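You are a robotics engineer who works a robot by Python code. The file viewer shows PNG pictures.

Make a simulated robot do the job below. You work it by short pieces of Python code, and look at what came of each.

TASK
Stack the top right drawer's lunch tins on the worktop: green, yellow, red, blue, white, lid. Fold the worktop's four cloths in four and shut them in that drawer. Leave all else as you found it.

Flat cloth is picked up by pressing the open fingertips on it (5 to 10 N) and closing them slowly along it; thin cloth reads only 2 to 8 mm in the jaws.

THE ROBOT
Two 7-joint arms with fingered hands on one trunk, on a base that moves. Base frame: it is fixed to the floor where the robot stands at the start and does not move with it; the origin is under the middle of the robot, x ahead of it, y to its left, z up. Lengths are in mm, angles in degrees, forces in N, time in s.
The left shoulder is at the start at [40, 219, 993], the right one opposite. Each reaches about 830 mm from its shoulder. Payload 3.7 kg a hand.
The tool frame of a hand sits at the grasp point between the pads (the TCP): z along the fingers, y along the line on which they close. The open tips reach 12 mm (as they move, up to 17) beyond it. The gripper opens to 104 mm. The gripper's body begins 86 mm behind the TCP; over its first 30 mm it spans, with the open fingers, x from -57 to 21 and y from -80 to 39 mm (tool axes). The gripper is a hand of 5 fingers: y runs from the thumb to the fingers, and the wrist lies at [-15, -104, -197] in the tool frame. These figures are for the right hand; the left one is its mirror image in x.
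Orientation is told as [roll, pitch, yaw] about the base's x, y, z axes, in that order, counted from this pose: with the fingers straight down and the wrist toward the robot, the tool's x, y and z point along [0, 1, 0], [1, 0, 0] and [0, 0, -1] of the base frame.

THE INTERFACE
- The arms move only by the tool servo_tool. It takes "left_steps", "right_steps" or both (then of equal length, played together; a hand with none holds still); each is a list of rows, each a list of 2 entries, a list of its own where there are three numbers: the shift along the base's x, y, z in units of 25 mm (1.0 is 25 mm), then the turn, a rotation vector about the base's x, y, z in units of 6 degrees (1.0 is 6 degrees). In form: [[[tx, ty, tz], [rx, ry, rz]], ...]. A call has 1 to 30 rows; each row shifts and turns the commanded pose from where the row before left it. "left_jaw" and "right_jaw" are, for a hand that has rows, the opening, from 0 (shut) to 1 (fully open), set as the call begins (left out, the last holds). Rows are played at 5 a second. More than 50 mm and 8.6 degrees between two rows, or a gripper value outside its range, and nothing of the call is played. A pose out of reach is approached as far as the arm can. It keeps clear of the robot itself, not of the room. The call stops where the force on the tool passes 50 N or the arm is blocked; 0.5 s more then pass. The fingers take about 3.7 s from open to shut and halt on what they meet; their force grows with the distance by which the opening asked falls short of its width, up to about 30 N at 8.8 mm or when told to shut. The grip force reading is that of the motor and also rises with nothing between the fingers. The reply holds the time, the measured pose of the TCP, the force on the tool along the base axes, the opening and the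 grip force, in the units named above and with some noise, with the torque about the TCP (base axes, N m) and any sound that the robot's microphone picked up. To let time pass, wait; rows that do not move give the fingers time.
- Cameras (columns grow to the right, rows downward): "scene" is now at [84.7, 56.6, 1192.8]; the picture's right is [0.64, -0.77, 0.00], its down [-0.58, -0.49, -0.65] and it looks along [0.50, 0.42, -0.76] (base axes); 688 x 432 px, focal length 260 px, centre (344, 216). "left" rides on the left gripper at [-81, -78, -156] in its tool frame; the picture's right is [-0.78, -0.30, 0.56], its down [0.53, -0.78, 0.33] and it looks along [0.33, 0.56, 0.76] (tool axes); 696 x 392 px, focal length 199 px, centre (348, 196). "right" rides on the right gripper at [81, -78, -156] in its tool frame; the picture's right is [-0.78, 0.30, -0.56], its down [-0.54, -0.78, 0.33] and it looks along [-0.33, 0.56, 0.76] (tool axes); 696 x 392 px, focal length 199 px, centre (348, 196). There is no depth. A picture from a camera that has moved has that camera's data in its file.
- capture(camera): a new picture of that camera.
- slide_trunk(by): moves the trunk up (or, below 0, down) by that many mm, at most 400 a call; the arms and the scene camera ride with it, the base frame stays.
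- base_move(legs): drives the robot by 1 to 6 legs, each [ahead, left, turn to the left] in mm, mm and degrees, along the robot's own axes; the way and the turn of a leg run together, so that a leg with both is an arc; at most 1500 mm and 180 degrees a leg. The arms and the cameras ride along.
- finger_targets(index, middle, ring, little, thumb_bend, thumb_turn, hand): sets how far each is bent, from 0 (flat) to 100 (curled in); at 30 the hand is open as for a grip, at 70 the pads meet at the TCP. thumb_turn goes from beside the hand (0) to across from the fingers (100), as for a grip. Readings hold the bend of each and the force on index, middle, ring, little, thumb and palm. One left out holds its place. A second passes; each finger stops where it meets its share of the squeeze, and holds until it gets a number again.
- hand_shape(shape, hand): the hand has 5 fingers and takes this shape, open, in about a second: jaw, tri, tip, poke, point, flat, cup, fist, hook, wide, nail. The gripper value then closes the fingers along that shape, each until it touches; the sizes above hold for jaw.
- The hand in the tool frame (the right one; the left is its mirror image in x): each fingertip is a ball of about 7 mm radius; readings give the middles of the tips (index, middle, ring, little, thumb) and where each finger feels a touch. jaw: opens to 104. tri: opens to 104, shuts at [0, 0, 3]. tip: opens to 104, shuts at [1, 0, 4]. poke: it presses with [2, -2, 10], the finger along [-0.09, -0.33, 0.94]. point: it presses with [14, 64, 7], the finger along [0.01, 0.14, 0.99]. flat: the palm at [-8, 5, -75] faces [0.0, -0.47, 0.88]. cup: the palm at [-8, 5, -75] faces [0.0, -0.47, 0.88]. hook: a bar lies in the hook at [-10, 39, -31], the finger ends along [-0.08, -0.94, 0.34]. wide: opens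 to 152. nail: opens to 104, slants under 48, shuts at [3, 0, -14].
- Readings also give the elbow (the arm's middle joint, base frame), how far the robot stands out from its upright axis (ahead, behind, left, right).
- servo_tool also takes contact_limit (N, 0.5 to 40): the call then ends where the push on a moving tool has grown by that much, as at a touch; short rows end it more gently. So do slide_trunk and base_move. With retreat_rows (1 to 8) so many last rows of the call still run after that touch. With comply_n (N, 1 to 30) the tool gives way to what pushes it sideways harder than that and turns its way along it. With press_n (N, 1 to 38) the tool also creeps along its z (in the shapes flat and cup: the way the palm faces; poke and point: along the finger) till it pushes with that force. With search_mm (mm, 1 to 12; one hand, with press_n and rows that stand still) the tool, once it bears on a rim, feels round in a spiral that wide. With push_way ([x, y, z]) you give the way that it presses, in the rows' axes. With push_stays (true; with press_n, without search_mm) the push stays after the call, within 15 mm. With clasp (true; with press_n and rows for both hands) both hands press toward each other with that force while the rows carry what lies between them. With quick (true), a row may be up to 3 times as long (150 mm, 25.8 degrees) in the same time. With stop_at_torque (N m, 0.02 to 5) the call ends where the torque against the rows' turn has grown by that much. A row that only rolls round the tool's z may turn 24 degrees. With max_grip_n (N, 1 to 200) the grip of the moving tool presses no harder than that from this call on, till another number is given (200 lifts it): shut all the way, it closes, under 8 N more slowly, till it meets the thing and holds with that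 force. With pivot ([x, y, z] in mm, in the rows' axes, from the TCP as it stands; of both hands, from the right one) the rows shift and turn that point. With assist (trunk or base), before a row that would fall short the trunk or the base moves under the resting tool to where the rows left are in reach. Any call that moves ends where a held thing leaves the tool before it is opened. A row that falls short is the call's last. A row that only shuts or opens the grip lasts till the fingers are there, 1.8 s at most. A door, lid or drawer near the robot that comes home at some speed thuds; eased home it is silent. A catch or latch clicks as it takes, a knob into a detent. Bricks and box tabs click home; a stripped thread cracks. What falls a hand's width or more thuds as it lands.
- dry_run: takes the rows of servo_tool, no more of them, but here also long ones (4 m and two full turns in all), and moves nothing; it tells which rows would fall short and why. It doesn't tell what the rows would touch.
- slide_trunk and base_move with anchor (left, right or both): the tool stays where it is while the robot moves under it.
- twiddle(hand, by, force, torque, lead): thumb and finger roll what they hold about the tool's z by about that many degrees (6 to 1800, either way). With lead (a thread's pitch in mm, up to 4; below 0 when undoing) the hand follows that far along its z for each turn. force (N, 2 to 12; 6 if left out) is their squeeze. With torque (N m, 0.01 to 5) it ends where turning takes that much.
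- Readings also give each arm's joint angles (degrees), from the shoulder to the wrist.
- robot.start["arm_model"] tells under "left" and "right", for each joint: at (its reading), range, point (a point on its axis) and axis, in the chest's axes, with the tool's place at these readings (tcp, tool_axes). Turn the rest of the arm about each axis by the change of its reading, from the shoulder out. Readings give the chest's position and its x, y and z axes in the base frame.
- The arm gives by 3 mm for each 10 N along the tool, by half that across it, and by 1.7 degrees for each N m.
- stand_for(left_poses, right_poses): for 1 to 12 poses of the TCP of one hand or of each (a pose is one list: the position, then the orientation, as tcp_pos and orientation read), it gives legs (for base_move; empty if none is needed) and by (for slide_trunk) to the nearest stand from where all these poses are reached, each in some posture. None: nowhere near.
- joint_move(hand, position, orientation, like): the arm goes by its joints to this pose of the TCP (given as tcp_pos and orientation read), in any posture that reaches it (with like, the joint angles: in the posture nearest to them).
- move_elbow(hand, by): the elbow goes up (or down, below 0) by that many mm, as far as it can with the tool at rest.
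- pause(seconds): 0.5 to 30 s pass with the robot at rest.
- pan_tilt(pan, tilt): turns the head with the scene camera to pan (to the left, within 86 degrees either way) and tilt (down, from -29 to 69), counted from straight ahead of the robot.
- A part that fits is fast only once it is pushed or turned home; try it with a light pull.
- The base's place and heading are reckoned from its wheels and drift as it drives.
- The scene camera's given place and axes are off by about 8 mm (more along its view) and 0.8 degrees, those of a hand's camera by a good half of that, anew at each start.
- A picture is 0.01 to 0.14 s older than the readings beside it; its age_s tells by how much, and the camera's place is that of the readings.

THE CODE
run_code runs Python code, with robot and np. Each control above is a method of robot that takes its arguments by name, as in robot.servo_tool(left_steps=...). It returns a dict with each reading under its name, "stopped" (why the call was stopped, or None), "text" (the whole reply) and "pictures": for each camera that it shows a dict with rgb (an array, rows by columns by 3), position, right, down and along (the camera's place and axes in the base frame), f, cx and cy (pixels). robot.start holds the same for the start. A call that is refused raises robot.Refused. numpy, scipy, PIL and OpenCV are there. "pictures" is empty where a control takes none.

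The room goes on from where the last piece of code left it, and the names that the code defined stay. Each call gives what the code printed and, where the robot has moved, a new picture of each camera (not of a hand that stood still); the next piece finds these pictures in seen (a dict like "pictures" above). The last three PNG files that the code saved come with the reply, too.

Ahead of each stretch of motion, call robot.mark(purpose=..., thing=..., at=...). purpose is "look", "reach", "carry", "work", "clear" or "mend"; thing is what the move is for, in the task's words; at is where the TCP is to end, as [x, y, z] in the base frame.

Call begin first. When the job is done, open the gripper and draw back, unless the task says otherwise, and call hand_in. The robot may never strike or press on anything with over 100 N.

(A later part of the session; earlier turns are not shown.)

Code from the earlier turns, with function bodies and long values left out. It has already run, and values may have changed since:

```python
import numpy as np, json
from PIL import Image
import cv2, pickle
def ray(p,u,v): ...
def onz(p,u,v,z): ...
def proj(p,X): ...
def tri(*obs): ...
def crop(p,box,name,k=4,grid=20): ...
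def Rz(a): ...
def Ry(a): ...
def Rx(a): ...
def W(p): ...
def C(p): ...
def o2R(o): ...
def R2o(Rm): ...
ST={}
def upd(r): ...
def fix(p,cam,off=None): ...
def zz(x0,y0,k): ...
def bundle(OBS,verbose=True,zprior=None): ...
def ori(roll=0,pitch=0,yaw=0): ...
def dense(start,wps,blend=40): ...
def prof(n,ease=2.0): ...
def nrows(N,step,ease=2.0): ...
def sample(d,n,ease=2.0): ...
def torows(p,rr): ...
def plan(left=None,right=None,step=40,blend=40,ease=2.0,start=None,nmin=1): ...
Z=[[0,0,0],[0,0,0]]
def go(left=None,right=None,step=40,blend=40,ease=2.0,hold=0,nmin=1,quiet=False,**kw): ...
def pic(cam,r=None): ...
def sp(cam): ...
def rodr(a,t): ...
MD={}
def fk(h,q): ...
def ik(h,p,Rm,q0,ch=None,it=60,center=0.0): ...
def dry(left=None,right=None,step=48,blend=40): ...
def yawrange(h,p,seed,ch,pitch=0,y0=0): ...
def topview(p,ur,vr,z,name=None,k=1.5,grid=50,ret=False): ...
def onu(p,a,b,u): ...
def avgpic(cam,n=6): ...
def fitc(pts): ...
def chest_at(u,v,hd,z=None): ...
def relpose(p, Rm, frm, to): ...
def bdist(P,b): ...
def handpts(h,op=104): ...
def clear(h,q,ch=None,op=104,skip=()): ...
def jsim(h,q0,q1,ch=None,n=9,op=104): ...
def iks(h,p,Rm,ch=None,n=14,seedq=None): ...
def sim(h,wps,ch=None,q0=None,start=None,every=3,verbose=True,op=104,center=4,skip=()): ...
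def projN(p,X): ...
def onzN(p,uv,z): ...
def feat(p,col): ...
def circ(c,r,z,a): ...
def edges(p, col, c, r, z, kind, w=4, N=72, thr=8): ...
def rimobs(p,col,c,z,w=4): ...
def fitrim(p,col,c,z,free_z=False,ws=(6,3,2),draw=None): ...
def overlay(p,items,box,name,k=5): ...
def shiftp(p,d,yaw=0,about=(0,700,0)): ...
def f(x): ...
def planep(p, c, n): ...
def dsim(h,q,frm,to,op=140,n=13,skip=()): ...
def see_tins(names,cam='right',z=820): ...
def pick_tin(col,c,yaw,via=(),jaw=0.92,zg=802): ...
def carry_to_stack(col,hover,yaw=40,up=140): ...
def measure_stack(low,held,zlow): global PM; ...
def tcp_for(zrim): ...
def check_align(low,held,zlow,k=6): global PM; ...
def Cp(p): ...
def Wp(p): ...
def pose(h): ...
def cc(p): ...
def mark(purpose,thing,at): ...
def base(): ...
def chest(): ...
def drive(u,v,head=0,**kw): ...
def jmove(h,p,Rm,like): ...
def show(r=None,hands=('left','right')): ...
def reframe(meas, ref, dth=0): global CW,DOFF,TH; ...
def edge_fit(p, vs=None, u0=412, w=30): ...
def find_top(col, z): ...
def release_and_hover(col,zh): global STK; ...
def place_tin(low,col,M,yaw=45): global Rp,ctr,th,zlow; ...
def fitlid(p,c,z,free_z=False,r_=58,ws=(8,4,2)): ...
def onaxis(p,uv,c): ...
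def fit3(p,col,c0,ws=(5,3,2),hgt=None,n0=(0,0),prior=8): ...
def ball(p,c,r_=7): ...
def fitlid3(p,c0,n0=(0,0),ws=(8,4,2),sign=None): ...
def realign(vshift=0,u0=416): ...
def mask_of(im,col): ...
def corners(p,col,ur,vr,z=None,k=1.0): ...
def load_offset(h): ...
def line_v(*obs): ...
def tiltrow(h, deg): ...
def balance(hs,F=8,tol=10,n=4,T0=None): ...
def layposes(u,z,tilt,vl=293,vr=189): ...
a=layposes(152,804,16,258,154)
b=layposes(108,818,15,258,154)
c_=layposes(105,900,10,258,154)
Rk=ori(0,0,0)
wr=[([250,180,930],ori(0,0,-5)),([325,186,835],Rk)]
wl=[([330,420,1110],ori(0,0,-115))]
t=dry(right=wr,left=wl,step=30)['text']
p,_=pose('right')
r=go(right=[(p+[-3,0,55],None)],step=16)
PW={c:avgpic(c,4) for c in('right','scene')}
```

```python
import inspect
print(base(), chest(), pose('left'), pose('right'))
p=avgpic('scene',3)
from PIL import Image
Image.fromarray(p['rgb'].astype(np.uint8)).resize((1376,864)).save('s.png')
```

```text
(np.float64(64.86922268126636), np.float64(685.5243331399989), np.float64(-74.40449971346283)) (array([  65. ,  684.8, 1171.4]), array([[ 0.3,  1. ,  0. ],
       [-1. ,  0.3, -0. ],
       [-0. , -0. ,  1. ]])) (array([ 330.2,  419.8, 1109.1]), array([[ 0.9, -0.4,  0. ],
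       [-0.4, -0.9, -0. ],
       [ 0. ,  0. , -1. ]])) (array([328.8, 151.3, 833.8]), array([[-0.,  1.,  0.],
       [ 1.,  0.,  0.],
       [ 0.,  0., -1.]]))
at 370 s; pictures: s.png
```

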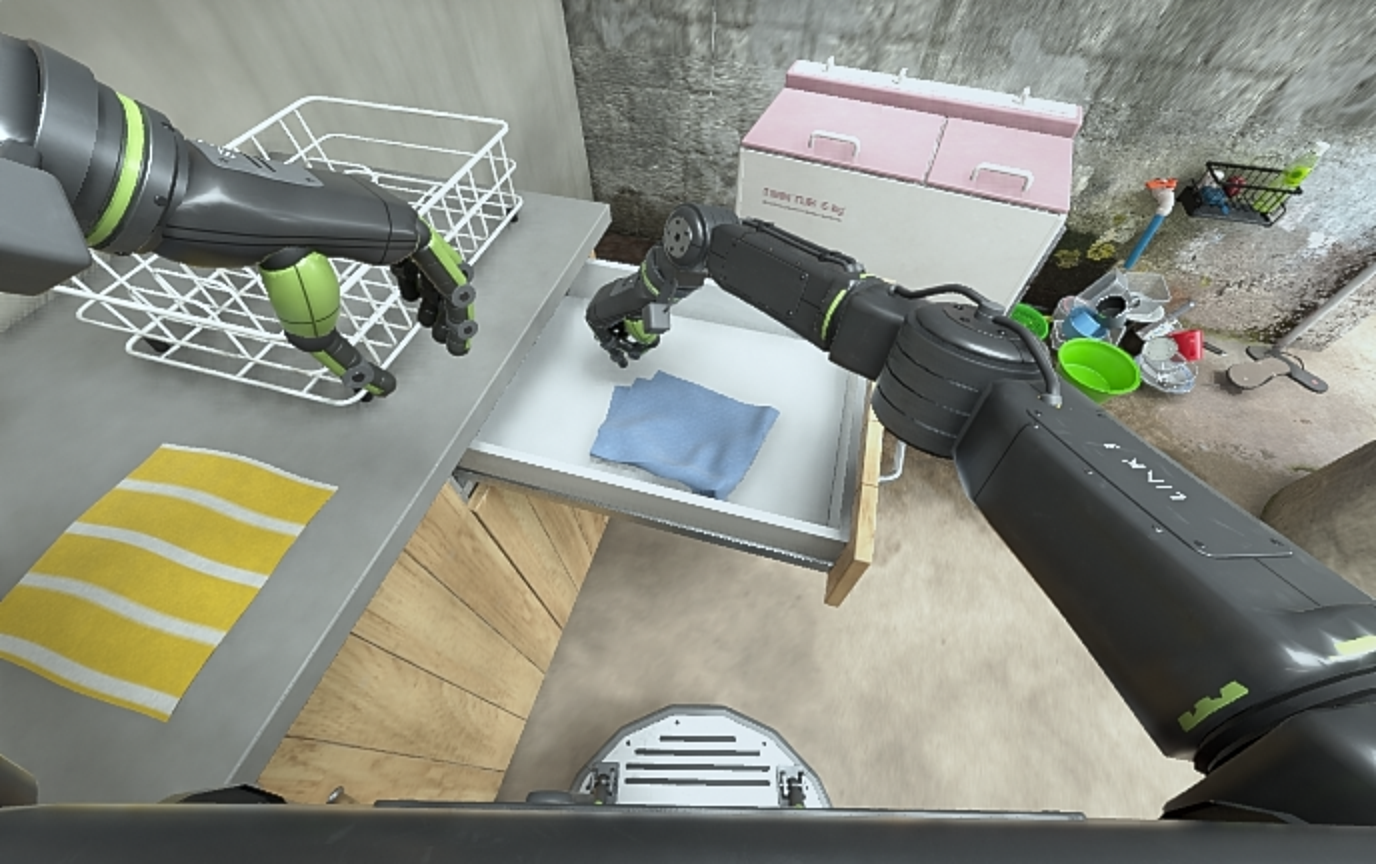

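```python
p=fix(avgpic('scene',6),'scene')
topview(p,(0,480),(-20,350),775,'tv.png',k=2.5,grid=50)
pr=fix(avgpic('right',4),'right')
Image.fromarray(np.clip(pr['rgb'],0,255).astype(np.uint8)).resize((1392,784)).save('r.png')
topview(p,(420,800),(380,760),915,'tv2.png',k=2.5,grid=50)
print(corners(p,'yellow',(420,800),(380,760)))
```

```text
({'FL': array([488., 655.]), 'FR': array([496., 451.]), 'BL': array([699., 625.]), 'BR': array([701., 459.])}, array([[706., 566.],
       [706., 565.],
       [706., 564.],
       ...,
       [488., 654.],
       [488., 653.],
       [487., 654.]], shape=(37397, 2)))
at 370 s; pictures: tv.png, r.png, tv2.png
```

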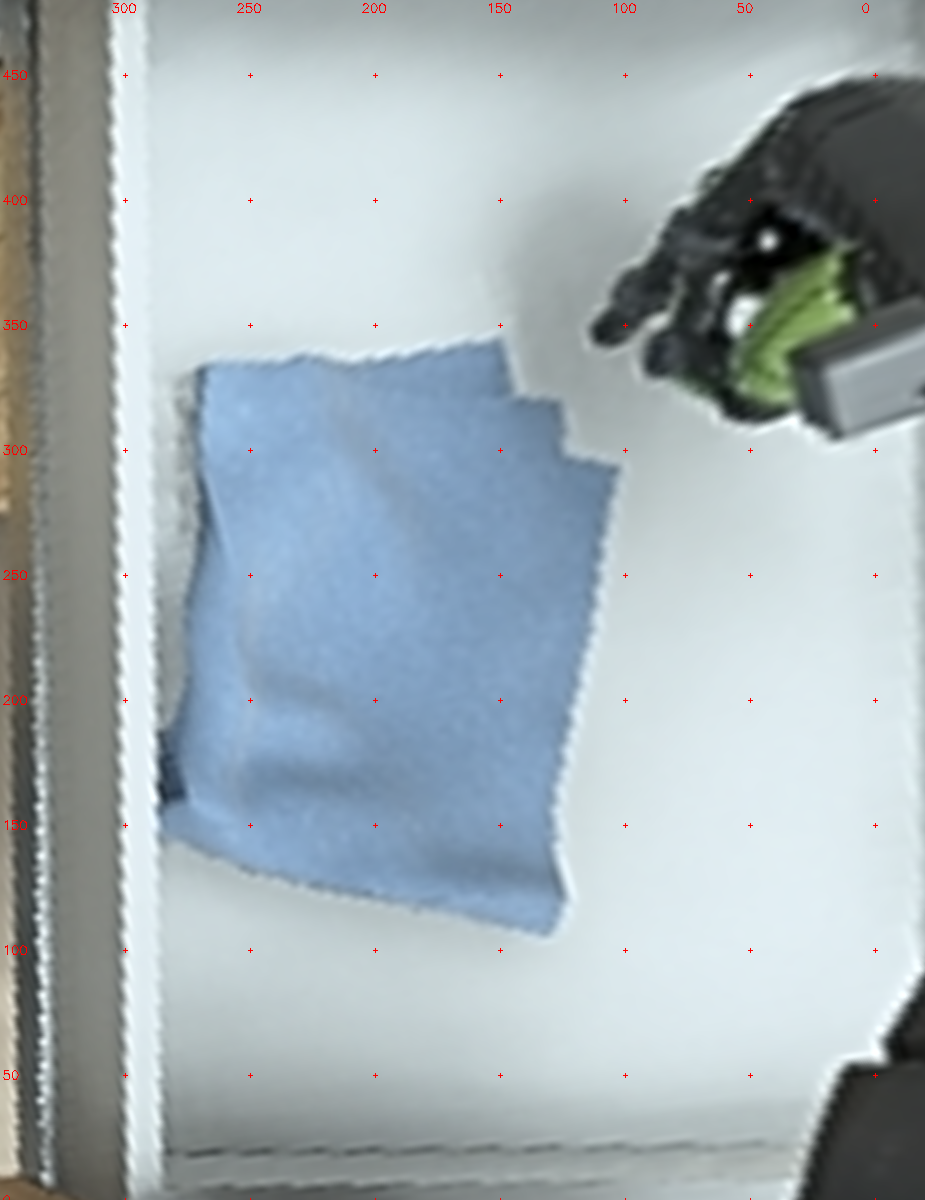

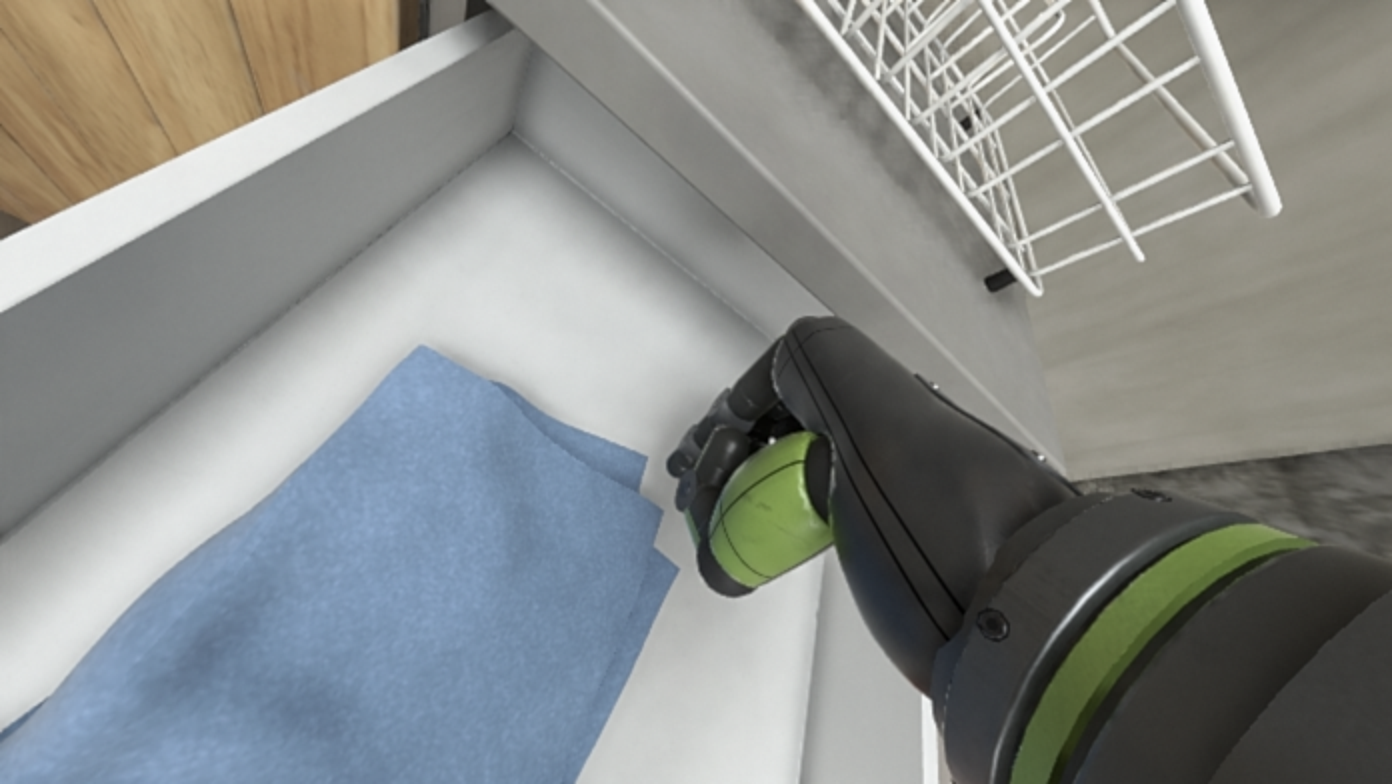

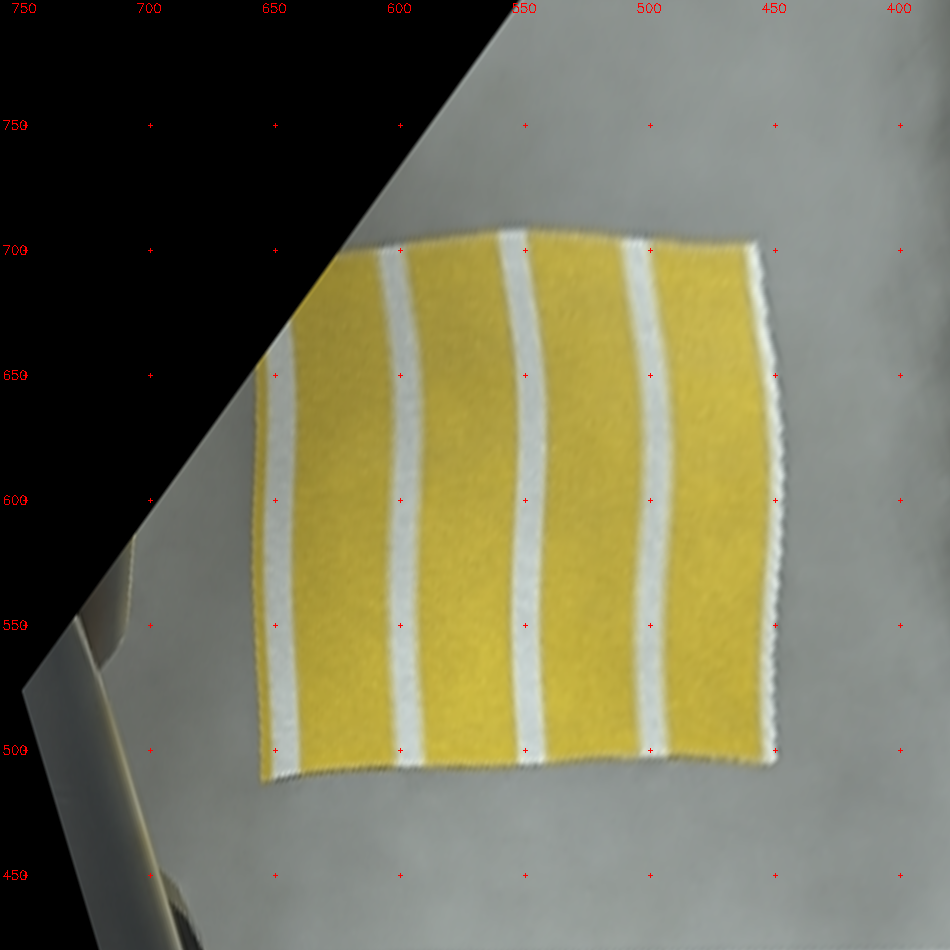

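```python
import dis
print(MD['right']['rng'].T)
qg=[70,40,-60,100,45,-90,50]
def tiltv(Rm,deg): return Rx(-deg)@Rm   # + : fingers point toward -v
print(tiltv(ori(0,0,90),30)[:,2], ori(0,30,0)[:,2])
for st in [(70,665,0),(70,665,-10),(70,665,-20),(70,665,-30),(100,665,-15)]:
  for cz in (1230,1170):
    ch=chest_at(*st,cz);out=[]
    for h,u,yaw,tl in(('left',515,-90,30),('right',683,90,40)):
        R0=ori(0,0,yaw);q,ep,er,_=ik(h,[u,553,1000],R0,qg,ch,center=4)
        e,c,q=sim(h,[([u,553,925],R0),([u,553,1025],R0),([u,700,940],tiltv(R0,tl))],ch,q,([u,553,1000],R0),verbose=False,op=30,skip=('counter',));out.append((h,e,c[:3]))
    s=([683,700,1000],ori(0,0,90))
    e,c,q=sim('right',[([597,650,980],ori(0,0,0)),([597,650,925],ori(0,0,0)),([597,650,1060],ori(0,0,0))],ch,q,s,verbose=False,op=30,skip=('counter',));out.append((e,c[:3]))
    s=([597,650,1060],ori(0,0,0))
    e,c,q1=sim('right',[([350,420,1060],ori(0,0,0)),([340,65,900],ori(0,-15,0)),([330,65,865],ori(0,-25,0)),([170,65,795],ori(0,-18,0))],ch,q,s,verbose=False,op=10,skip=('dfloor',));out.append((e,c[:3]))
    e,c,q1=sim('right',[([350,420,1060],ori(0,0,0)),([100,65,950],ori(0,25,0)),([80,65,865],ori(0,35,0)),([220,65,795],ori(0,40,0))],ch,q,s,verbose=False,op=10,skip=('dfloor',));out.append((e,c[:3]))
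    print(st,cz,out)
```

```text
[[ -66.  -23. -147.    2. -164. -115. -172.]
 [ 170.  147.  147.  144.  164.  115.  172.]]
[ 0.  -0.5 -0.9] [-0.5  0.  -0.9]
(70, 665, 0) 1230 [('left', 0, (98, 'hnd', 'tip')), ('right', 23, (48, 'rack', 'fore')), (0, (76, 'rack', 'upper')), (80, (9, 'dfront', 'hand')), (85, (11, 'dright', 'fing'))]
(70, 665, 0) 1170 [('left', 0, (98, 'hnd', 'tip')), ('right', 14, (31, 'rack', 'fore')), (0, (57, 'rack', 'fore')), (64, (9, 'dfront', 'hand')), (67, (11, 'dright', 'fing'))]
(70, 665, -10) 1230 [('left', 0, (98, 'hnd', 'tip')), ('right', 117, (65, 'rack', 'fore')), (44, (101, 'jug', 'hand')), (50, (9, 'dfront', 'hand')), (55, (11, 'dright', 'fing'))]
(70, 665, -10) 1170 [('left', 0, (98, 'hnd', 'tip')), ('right', 85, (49, 'rack', 'fore')), (45, (83, 'rack', 'fore')), (36, (9, 'dfront', 'hand')), (41, (11, 'dright', 'fing'))]
(70, 665, -20) 1230 [('left', 0, (98, 'hnd', 'tip')), ('right', 203, (89, 'rack', 'fore')), (73, (125, 'jug', 'fing')), (16, (9, 'dfront', 'hand')), (23, (11, 'dright', 'fing'))]
(70, 665, -20) 1170 [('left', 0, (98, 'hnd', 'tip')), ('right', 232, (74, 'rack', 'fore')), (73, (125, 'jug', 'fing')), (6, (9, 'dfront', 'hand')), (12, (11, 'dright', 'fing'))]
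(70, 665, -30) 1230 [('left', 0, (98, 'hnd', 'tip')), ('right', 188, (90, 'jug', 'fing')), (151, (107, 'jug', 'fing')), (0, (9, 'dfront', 'hand')), (0, (11, 'dright', 'fing'))]
(70, 665, -30) 1170 [('left', 0, (98, 'hnd', 'tip')), ('right', 374, (36, 'rack', 'fing')), (148, (102, 'jug', 'fing')), (0, (9, 'dfront', 'hand')), (0, (11, 'dright', 'fing'))]
(100, 665, -15) 1230 [('left', 0, (98, 'hnd', 'tip')), ('right', 152, (60, 'rack', 'fore')), (90, (103, 'jug', 'hand')), (60, (9, 'dfront', 'hand')), (63, (11, 'dright', 'fing'))]
(100, 665, -15) 1170 [('left', 0, (98, 'hnd', 'tip')), ('right', 136, (44, 'rack', 'fore')), (23, (103, 'jug', 'hand')), (44, (9, 'dfront', 'hand')), (48, (11, 'dright', 'fing'))]
at 370 s; pictures: none, as the robot has not moved
```

```python
for st in [(70,665,0),(70,665,8),(70,665,15),(110,665,0),(110,665,10),(110,700,0)]:
  for cz in (1230,1170):
    ch=chest_at(*st,cz);out=[]
    for h,u,yaw,tl in(('left',515,-90,30),('right',683,90,30)):
        R0=ori(0,0,yaw);q,ep,er,_=ik(h,[u,553,1000],R0,qg,ch,center=4);qa=q.round()
        e,c,q=sim(h,[([u,553,925],R0),([u,553,1025],R0),([u,700,940],tiltv(R0,tl))],ch,q,([u,553,1000],R0),verbose=False,op=30,skip=('counter',));out.append((h,e,c[:3],qa.tolist(),q.round().tolist()))
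    print(st,cz);print('   ',out[0]);print('   ',out[1])
```

```text
(70, 665, 0) 1230
    ('left', 0, (98, 'hnd', 'tip'), [70.0, 10.0, -69.0, 85.0, 82.0, -70.0, -22.0], [41.0, 37.0, -49.0, 92.0, 111.0, -58.0, -66.0])
    ('right', 0, (48, 'rack', 'fore'), [69.0, 25.0, -64.0, 84.0, 40.0, -80.0, 51.0], [75.0, -17.0, -87.0, 37.0, 29.0, -85.0, 50.0])
(70, 665, 0) 1170
    ('left', 0, (98, 'hnd', 'tip'), [76.0, 8.0, -65.0, 85.0, 85.0, -76.0, -19.0], [46.0, 38.0, -47.0, 97.0, 110.0, -60.0, -57.0])
    ('right', 0, (31, 'rack', 'fore'), [75.0, 25.0, -62.0, 84.0, 44.0, -86.0, 49.0], [83.0, -15.0, -88.0, 43.0, 36.0, -90.0, 49.0])
(70, 665, 8) 1230
    ('left', 0, (98, 'hnd', 'tip'), [72.0, -1.0, -71.0, 76.0, 84.0, -70.0, -28.0], [46.0, 26.0, -53.0, 83.0, 109.0, -62.0, -68.0])
    ('right', 0, (40, 'rack', 'fore'), [66.0, 37.0, -61.0, 93.0, 41.0, -83.0, 55.0], [75.0, -3.0, -86.0, 54.0, 29.0, -93.0, 56.0])
(70, 665, 8) 1170
    ('left', 0, (98, 'hnd', 'tip'), [77.0, -2.0, -67.0, 76.0, 87.0, -75.0, -25.0], [51.0, 27.0, -51.0, 89.0, 109.0, -64.0, -60.0])
    ('right', 0, (22, 'rack', 'fore'), [72.0, 37.0, -59.0, 93.0, 45.0, -89.0, 53.0], [83.0, -1.0, -88.0, 58.0, 37.0, -96.0, 55.0])
(70, 665, 15) 1230
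    ('left', 0, (98, 'hnd', 'tip'), [73.0, -10.0, -72.0, 67.0, 86.0, -71.0, -34.0], [50.0, 16.0, -56.0, 75.0, 109.0, -66.0, -71.0])
    ('right', 0, (38, 'rack', 'fore'), [63.0, 48.0, -59.0, 101.0, 42.0, -84.0, 59.0], [74.0, 8.0, -85.0, 65.0, 30.0, -98.0, 60.0])
(70, 665, 15) 1170
    ('left', 0, (98, 'hnd', 'tip'), [78.0, -11.0, -68.0, 67.0, 88.0, -76.0, -31.0], [55.0, 18.0, -55.0, 81.0, 110.0, -67.0, -63.0])
    ('right', 0, (18, 'rack', 'fore'), [69.0, 48.0, -56.0, 101.0, 47.0, -90.0, 56.0], [82.0, 10.0, -87.0, 68.0, 38.0, -101.0, 59.0])
(110, 665, 0) 1230
    ('left', 0, (98, 'hnd', 'tip'), [69.0, 12.0, -70.0, 95.0, 79.0, -70.0, -14.0], [38.0, 42.0, -52.0, 101.0, 110.0, -52.0, -64.0])
    ('right', 0, (34, 'rack', 'fore'), [67.0, 29.0, -64.0, 96.0, 40.0, -85.0, 56.0], [75.0, -11.0, -90.0, 55.0, 31.0, -94.0, 58.0])
(110, 665, 0) 1170
    ('left', 0, (98, 'hnd', 'tip'), [74.0, 10.0, -66.0, 95.0, 83.0, -75.0, -11.0], [43.0, 43.0, -49.0, 107.0, 109.0, -55.0, -54.0])
    ('right', 0, (16, 'rack', 'fore'), [73.0, 29.0, -62.0, 96.0, 45.0, -91.0, 55.0], [84.0, -10.0, -92.0, 59.0, 40.0, -97.0, 58.0])
(110, 665, 10) 1230
    ('left', 0, (98, 'hnd', 'tip'), [71.0, -0.0, -73.0, 85.0, 81.0, -70.0, -21.0], [44.0, 29.0, -56.0, 92.0, 108.0, -59.0, -65.0])
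    ('right', 0, (30, 'rack', 'fore'), [63.0, 44.0, -61.0, 106.0, 41.0, -87.0, 61.0], [75.0, 4.0, -89.0, 69.0, 32.0, -101.0, 64.0])
(110, 665, 10) 1170
    ('left', 0, (98, 'hnd', 'tip'), [76.0, -2.0, -68.0, 85.0, 85.0, -75.0, -19.0], [49.0, 30.0, -53.0, 97.0, 108.0, -61.0, -56.0])
    ('right', 0, (11, 'rack', 'fore'), [70.0, 43.0, -58.0, 106.0, 46.0, -93.0, 59.0], [84.0, 5.0, -91.0, 73.0, 41.0, -103.0, 64.0])
(110, 700, 0) 1230
    ('left', 0, (98, 'hnd', 'tip'), [70.0, 6.0, -71.0, 90.0, 77.0, -69.0, -13.0], [40.0, 38.0, -55.0, 101.0, 106.0, -49.0, -59.0])
    ('right', 0, (41, 'rack', 'fore'), [66.0, 35.0, -63.0, 97.0, 42.0, -83.0, 53.0], [75.0, -4.0, -89.0, 64.0, 30.0, -95.0, 58.0])
(110, 700, 0) 1170
    ('left', 0, (98, 'hnd', 'tip'), [75.0, 5.0, -67.0, 90.0, 81.0, -75.0, -11.0], [45.0, 39.0, -52.0, 107.0, 105.0, -52.0, -49.0])
    ('right', 0, (23, 'rack', 'fore'), [72.0, 34.0, -60.0, 97.0, 47.0, -89.0, 52.0], [83.0, -3.0, -91.0, 68.0, 39.0, -98.0, 58.0])
at 370 s; pictures: none, as the robot has not moved
```

```python
mark('clear','blue cloth',[310,190,1045])
w=[([310,190,1045],ori(0,0,5))]
print(dry(right=w)['text'][:200])
e,c,q=sim('right',w,verbose=False,op=10);print(e,c,q.round())
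print(dsim('right',q,(65,685,-74.4),(90,690,3)),dsim('left',ST['left_joint angles'],(65,685,-74.4),(90,690,3)))
go(right=w,step=45)
mark('reach','yellow cloth',[672,560,1000])
upd(robot.hand_shape(shape='jaw',hand='right'))
r=robot.slide_trunk(by=min(58,ST['trunk travel left (down, up)'][1]-2));show(r)
r=drive(90,690,3);show(r)
realign()
```

```text
5 rows: every row is in reach
every row is in reach
right fingertips at the last pose, as now bent (base frame): [[177.0, 257.0, 1041.0], [177.0, 246.0, 1091.0], [179.0, 230.0, 1099.0], [181.0, 218.0, 1106.0], [173.0, 260.0, 1085.
0 (41, 'counter', 'fing', 2) [ 89.   4. -73.  60.  96. -70. -25.]
(-8, 'rack', 'tip', np.float64(0.25)) (124, 'rack', 'tip', np.float64(0.25))
right p [ 310.   190.  1044.8] o [-0.3  0.1  4.8] F [ 0.2 -0.1 -0.1] open 0.0 gf 0.1 ff [0.0, 0.0, 0.1, 0.0, 0.0, 0.1] q [ 92.   5. -77.  61. 100. -68. -25.] elb [ -60.  281. 1185.]
base [ 64.9 685.5 -74.4] chest z 1170.6 t 372.3
left p [ 330.5  420.3 1166. ] o [   0.2    0.1 -114.9] F [ 0.1 -0.3  0. ] open 34.5 gf 0.1 ff [0.0, 0.0, 0.0, 0.0, 0.0, 0.0] q [ 69.  60. -29. 138.  94. -95.  32.] elb [ 588.  625. 1187.]
right p [ 310.5  190.4 1101.5] o [-0.2  0.1  4.8] F [ 0.2  0.1 -0.3] open 97.8 gf 0.1 ff [0.0, 0.0, 0.0, 0.0, 0.0, 0.0] q [ 91.   5. -77.  61. 100. -68. -25.] elb [ -60.  281. 1242.]
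base [ 64.9 685.5 -74.4] chest z 1229.1 t 374.8
left p [ 409.1  889.1 1166.7] o [  0.2   0.  -38.3] F [ 0.2  0.5 -0.2] open 34.5 gf 0.1 ff [0.1, 0.0, 0.0, 0.1, 0.1, 0.0] q [ 69.  60. -29. 138.  94. -95.  32.] elb [ 270. 1188. 1188.]
right p [ 628.   816.2 1102. ] o [-0.2  0.1 81.4] F [ 0.2 -0.  -0.2] open 97.8 gf 0.0 ff [0.0, 0.0, 0.1, 0.0, 0.0, 0.0] q [ 92.   5. -77.  61. 100. -68. -25.] elb [ 453.  478. 1242.]
base [ 87.8 690.8   2.2] chest z 1229.0 t 379.0
realigned du -0.4 deg 0.04 67 81 base [ 87.5 690.5   2.2]
at 381 s; pictures: scene, right, left
```

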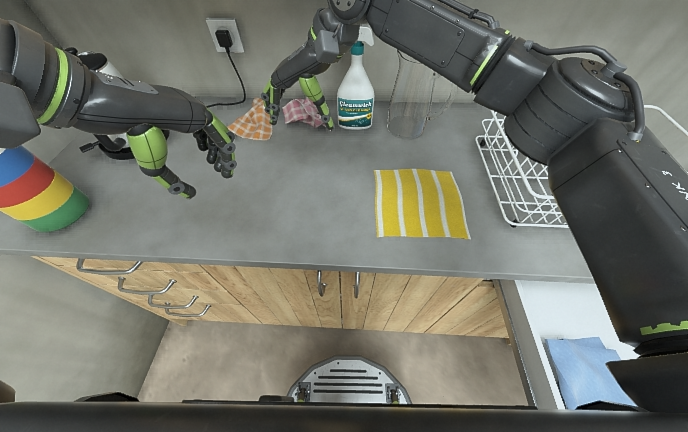

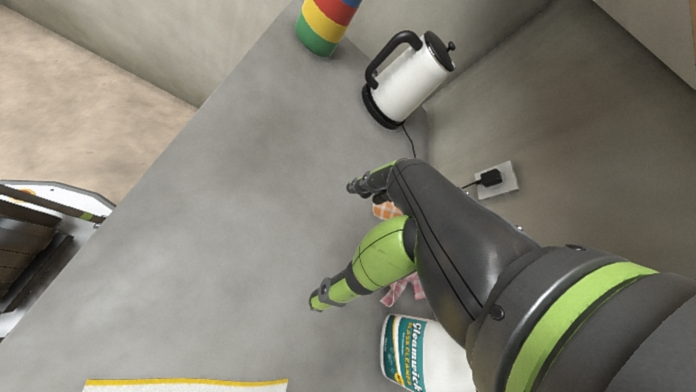

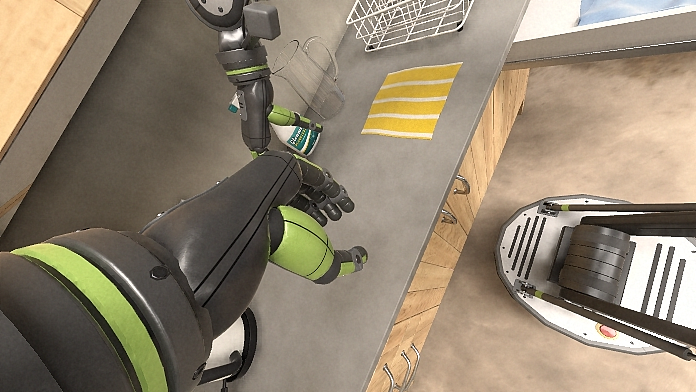

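```python
S=fix(avgpic('scene',6),'scene');Lp=fix(avgpic('left',4),'left')
for p in (S,Lp):
    c,P=corners(p,'yellow',(430,800),(380,760));print(c)
    for u in (500,522,600,672,695):
        m=P[np.abs(P[:,0]-u)<2]
        if len(m): print(u,m[:,1].min(),m[:,1].max())
topview(S,(430,800),(380,760),915.5,'tv.png',k=2.5,grid=50)
topview(Lp,(430,800),(380,760),915.5,'tv2.png',k=2.5,grid=50)
```

```text
{'FL': array([492., 651.]), 'FR': array([494., 448.]), 'BL': array([692., 650.]), 'BR': array([694., 452.])}
500 448.0 651.0
522 453.0 652.0
600 448.0 652.0
672 454.0 652.0
695 452.0 636.0
{'FL': array([486., 652.]), 'FR': array([495., 447.]), 'BL': array([691., 658.]), 'BR': array([698., 455.])}
500 447.0 653.0
522 448.0 654.0
600 445.0 656.0
672 452.0 657.0
695 453.0 647.0
at 387 s; pictures: tv.png, tv2.png
```

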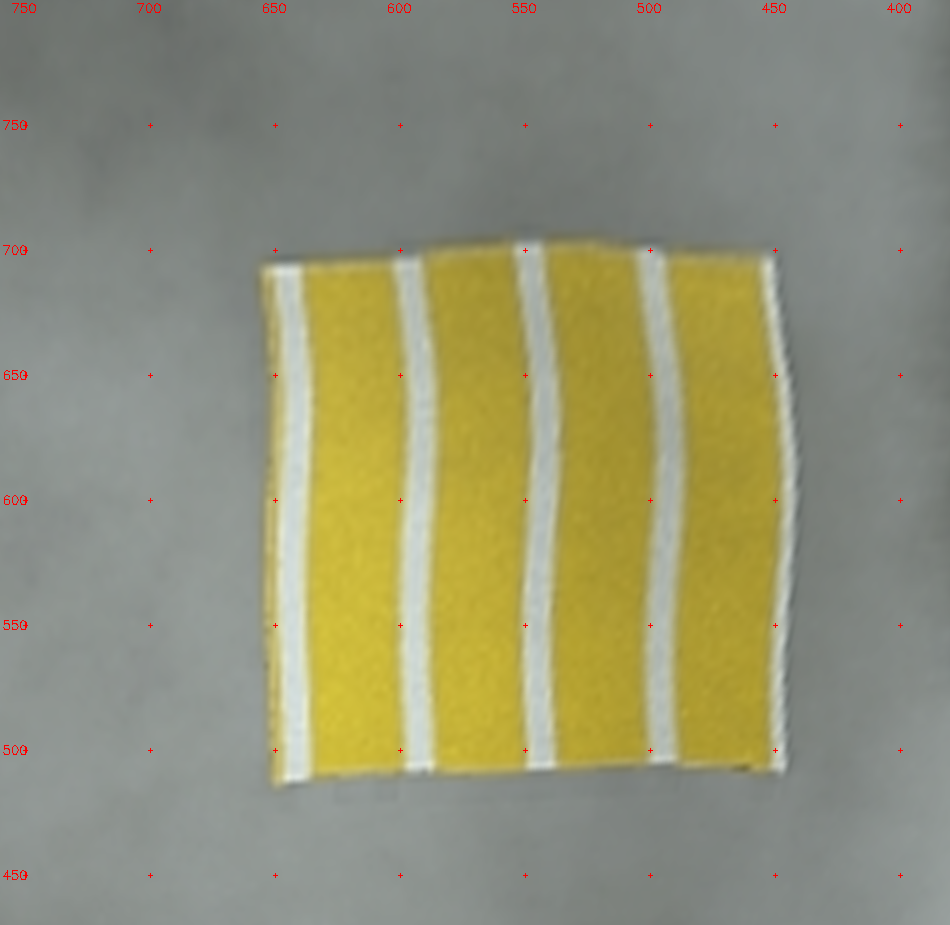

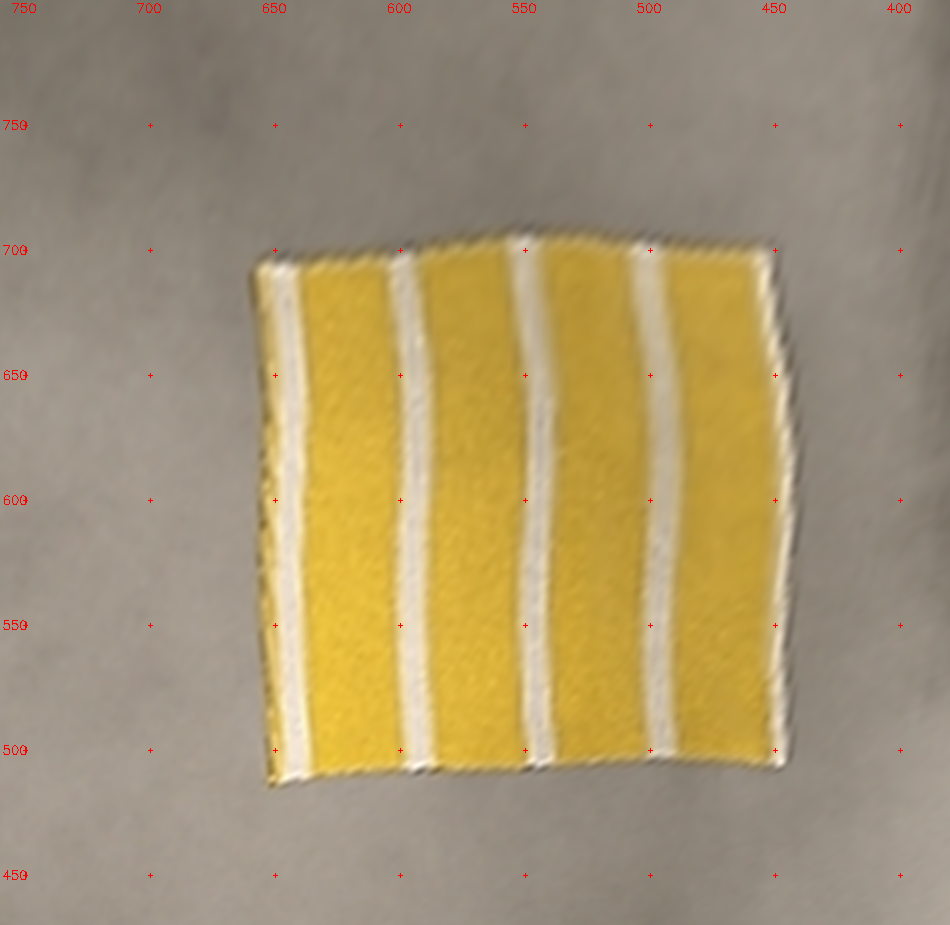

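```python
RL=ori(0,-0.9,-90);RR=ori(0,-0.2,90)
wl=[([500,640,1030],ori(0,-0.9,-80)),([520,548,955],RL)];wr=[([665,620,1020],RR),([670,553,955],RR)]
print(dry(left=wl,right=wr)['text'][:120])
print(sim('left',wl,verbose=False,op=50,skip=('counter',)),sim('right',wr,verbose=False,op=50,skip=('counter',)))
mark('reach','yellow cloth',[670,553,923])
go(left=wl,right=wr,step=40,left_jaw=0.48,right_jaw=0.48)
print(clear('right',ST['right_joint angles'],op=50,skip=('counter',)))
Lp=fix(avgpic('left',4),'left');Rp=fix(avgpic('right',4),'right')
topview(Rp,(430,800),(380,760),915.5,'tv.png',k=2.5,grid=50)
topview(Lp,(430,800),(380,760),915.5,'tv2.png',k=2.5,grid=50)
```

```text
9 rows: every row is in reach
every row is in reach
left fingertips at the last pose, as now bent (base frame): [[294.0, 629.0, 952.0], [310.0, 633.0,
(0, (119, 'rack', 'fing', 15), array([ 67. ,   3. , -73.6,  80.2,  78.2, -64.3, -22.8])) (0, (47, 'upper', 'fore', 2), array([ 72. ,  31.2, -68.3,  58.4, 104.5, -76.1, -67.5]))
left p [519.8 548.3 955. ] o [ -0.1  -0.7 -90.2] F [ 0.1  0.4 -0.1] open 48.3 gf 0.1 ff [0.0, 0.0, 0.1, 0.1, 0.0, 0.0] q [ 61.   1. -66.  80.  72. -71. -25.] elb [ 400.  911. 1085.]
right p [669.3 553.9 955.1] o [-0.1 -0.5 90. ] F [-0.2  0.   0. ] open 49.6 gf 0.0 ff [0.0, 0.0, 0.0, 0.0, 0.1, 0.0] q [ 74.  32. -72.  59. 108. -74. -68.] elb [ 410.  333. 1158.]
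base [ 87.5 690.5   2.1] chest z 1229.4 t 392.9
(53, 'rack', 'fore')
at 393 s; pictures: scene, right, left, tv.png, tv2.png
```

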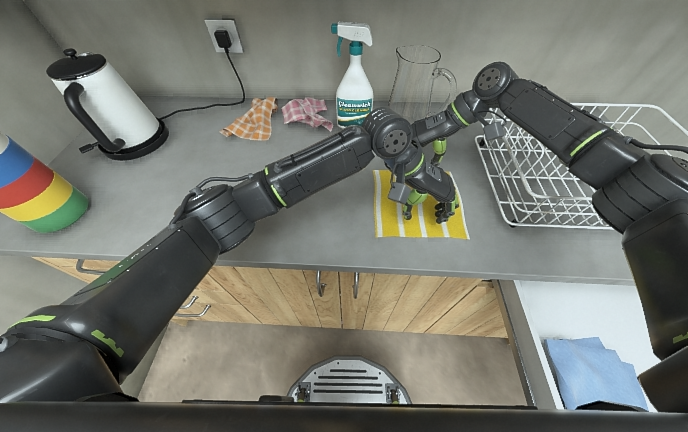

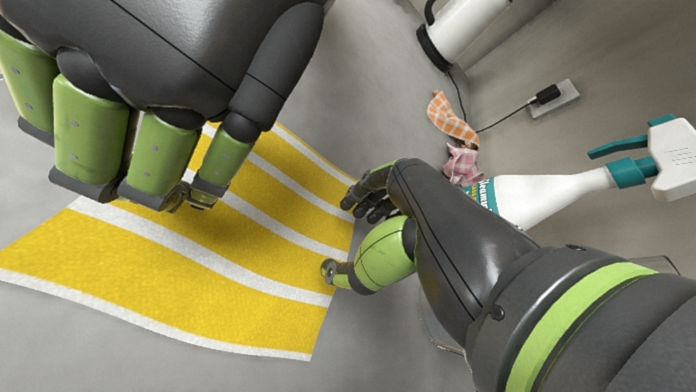

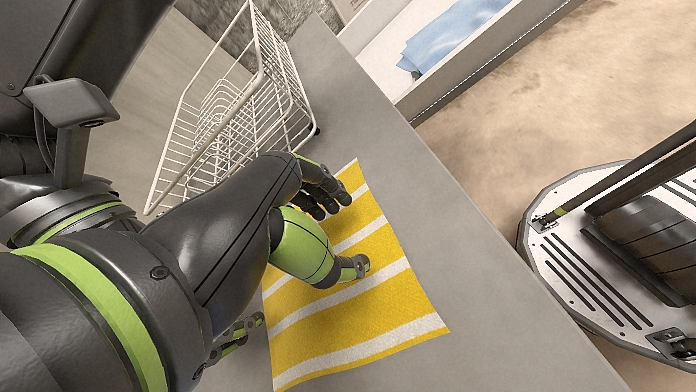

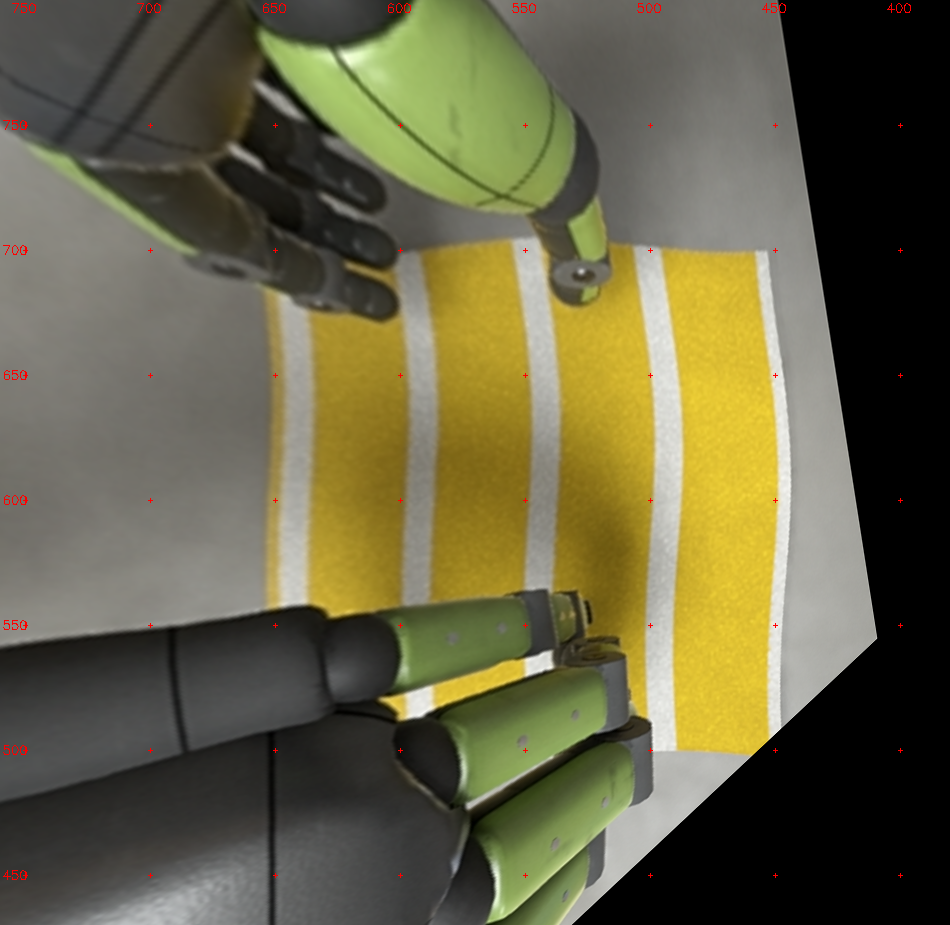

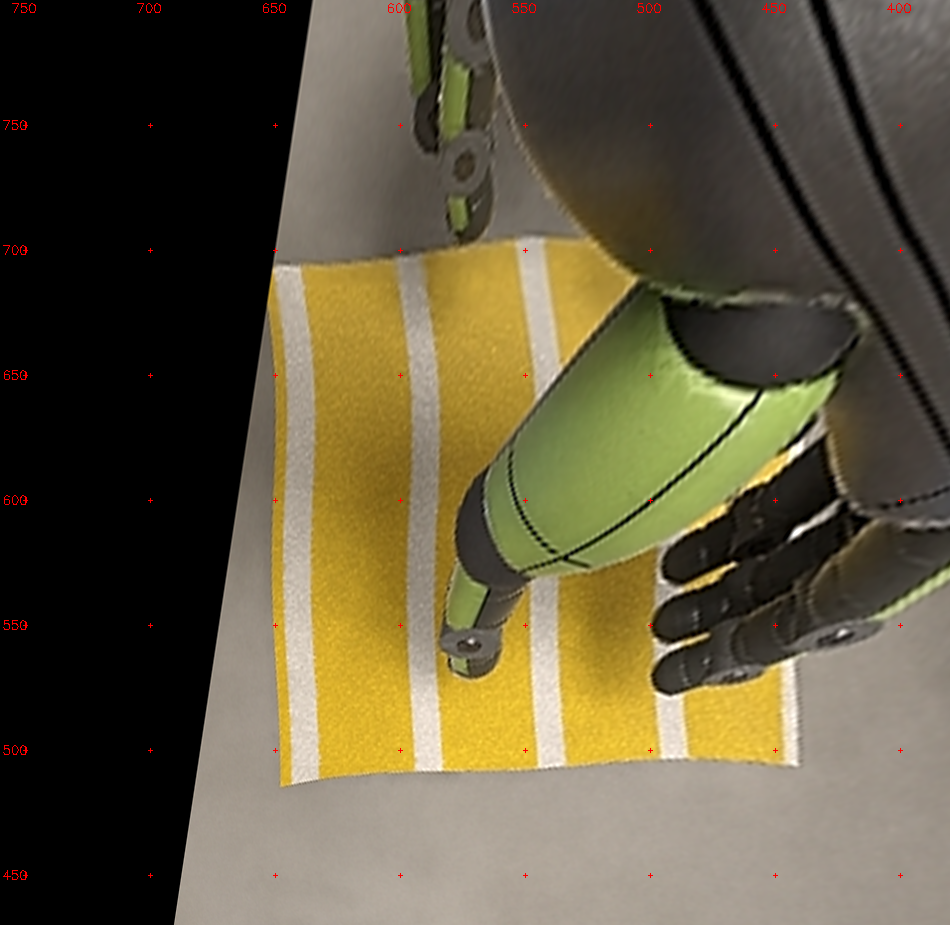

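```python
go(left=[([519,544.5,931],RL)],right=[([671,554.5,931],RR)],step=20,quiet=True)
r=robot.servo_tool(left_steps=[Z]*5,right_steps=[Z]*5,press_n=7);show(r)
print(load_offset('left'),load_offset('right'))
```

```text
left p [518.5 543.  923.8] o [  0.1  -1.1 -89.8] F [0.3 1.2 6.9] open 50.0 gf 0.0 ff [0.1, 0.1, 0.1, 0.0, 0.0, 0.0] q [ 58.   0. -67.  78.  70. -68. -27.] elb [ 392.  906. 1070.]
right p [670.9 554.8 921.5] o [-0.3 -0.2 89.9] F [ 0.  -0.6  7. ] open 49.6 gf 0.1 ff [0.0, 0.1, 0.0, 0.0, 0.0, 0.1] q [ 71.  30. -72.  55. 107. -72. -71.] elb [ 411.  342. 1142.]
base [ 87.5 690.5   2.1] chest z 1229.7 t 395.3
(np.float64(-4.6), np.float64(-6.3)) (np.float64(-3.5), np.float64(9.7))
at 395 s; pictures: scene, right, left
```

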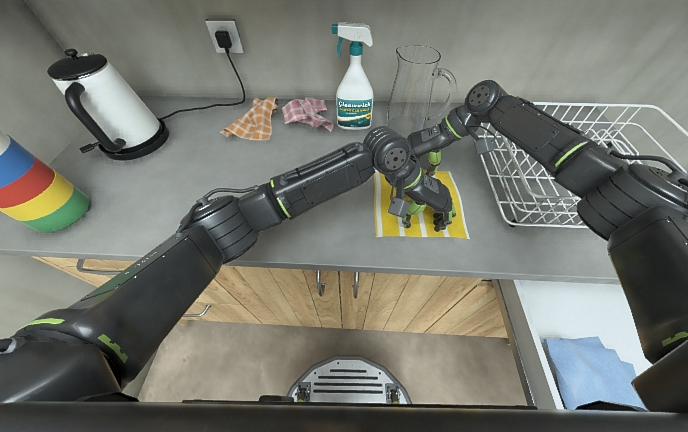

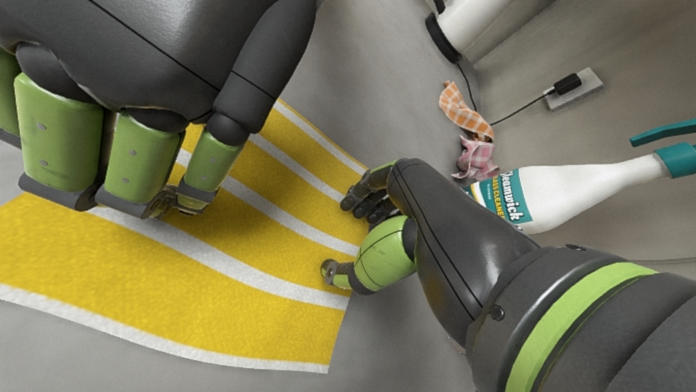

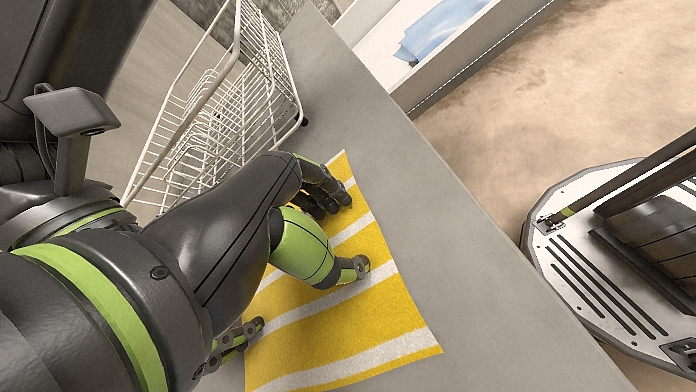

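```python
mark('work','yellow cloth',[671,554,922])
r=robot.servo_tool(left_steps=[Z]*11,right_steps=[Z]*11,press_n=7,left_jaw=0,right_jaw=0);show(r)
for h in ('left','right'): print(h,ST[h+'_fingertips'])
def big(cam,name,box=None,k=2,n=3):
    p=avgpic(cam,n);im=np.clip(p['rgb'],0,255).astype(np.uint8)
    if box: im=im[box[1]:box[3],box[0]:box[2]]
    Image.fromarray(im).resize((int(im.shape[1]*k),int(im.shape[0]*k)),Image.LANCZOS).save(name);return fix(p,cam)
Rp=big('right','r.png',(100,60,500,392),3);Lp=big('left','l.png',(200,60,560,392),3)
```

```text
left p [519.1 543.7 922.2] o [  0.2  -1.3 -89.8] F [1.1 1.1 6.8] open 0.0 gf 30.1 ff [0.0, 0.0, 0.0, 0.1, 0.0, 0.0] q [ 58.   1. -67.  78.  70. -67. -27.] elb [ 391.  908. 1069.]
right p [671.  555.  921.6] o [-0.3 -0.2 89.9] F [-0.5 -0.3  7. ] open 0.0 gf 29.9 ff [0.0, 0.0, 0.0, 0.1, 0.0, 0.0] q [ 71.  30. -72.  55. 106. -72. -71.] elb [ 411.  342. 1142.]
base [ 87.5 690.5   2.1] chest z 1229.7 t 399.8
left [[-6.7, -2.3, 2.6], [11.8, -4.3, 1.9], [27.4, -0.4, 0.2], [42.4, 1.6, -11.7], [0.9, -11.8, 0.7]]
right [[6.6, 4.4, 4.9], [-8.0, 0.4, 4.1], [-28.6, 0.0, 0.0], [-43.2, 2.6, -12.5], [2.2, -6.7, 3.3]]
at 400 s; pictures: scene, right, left, r.png, l.png
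```

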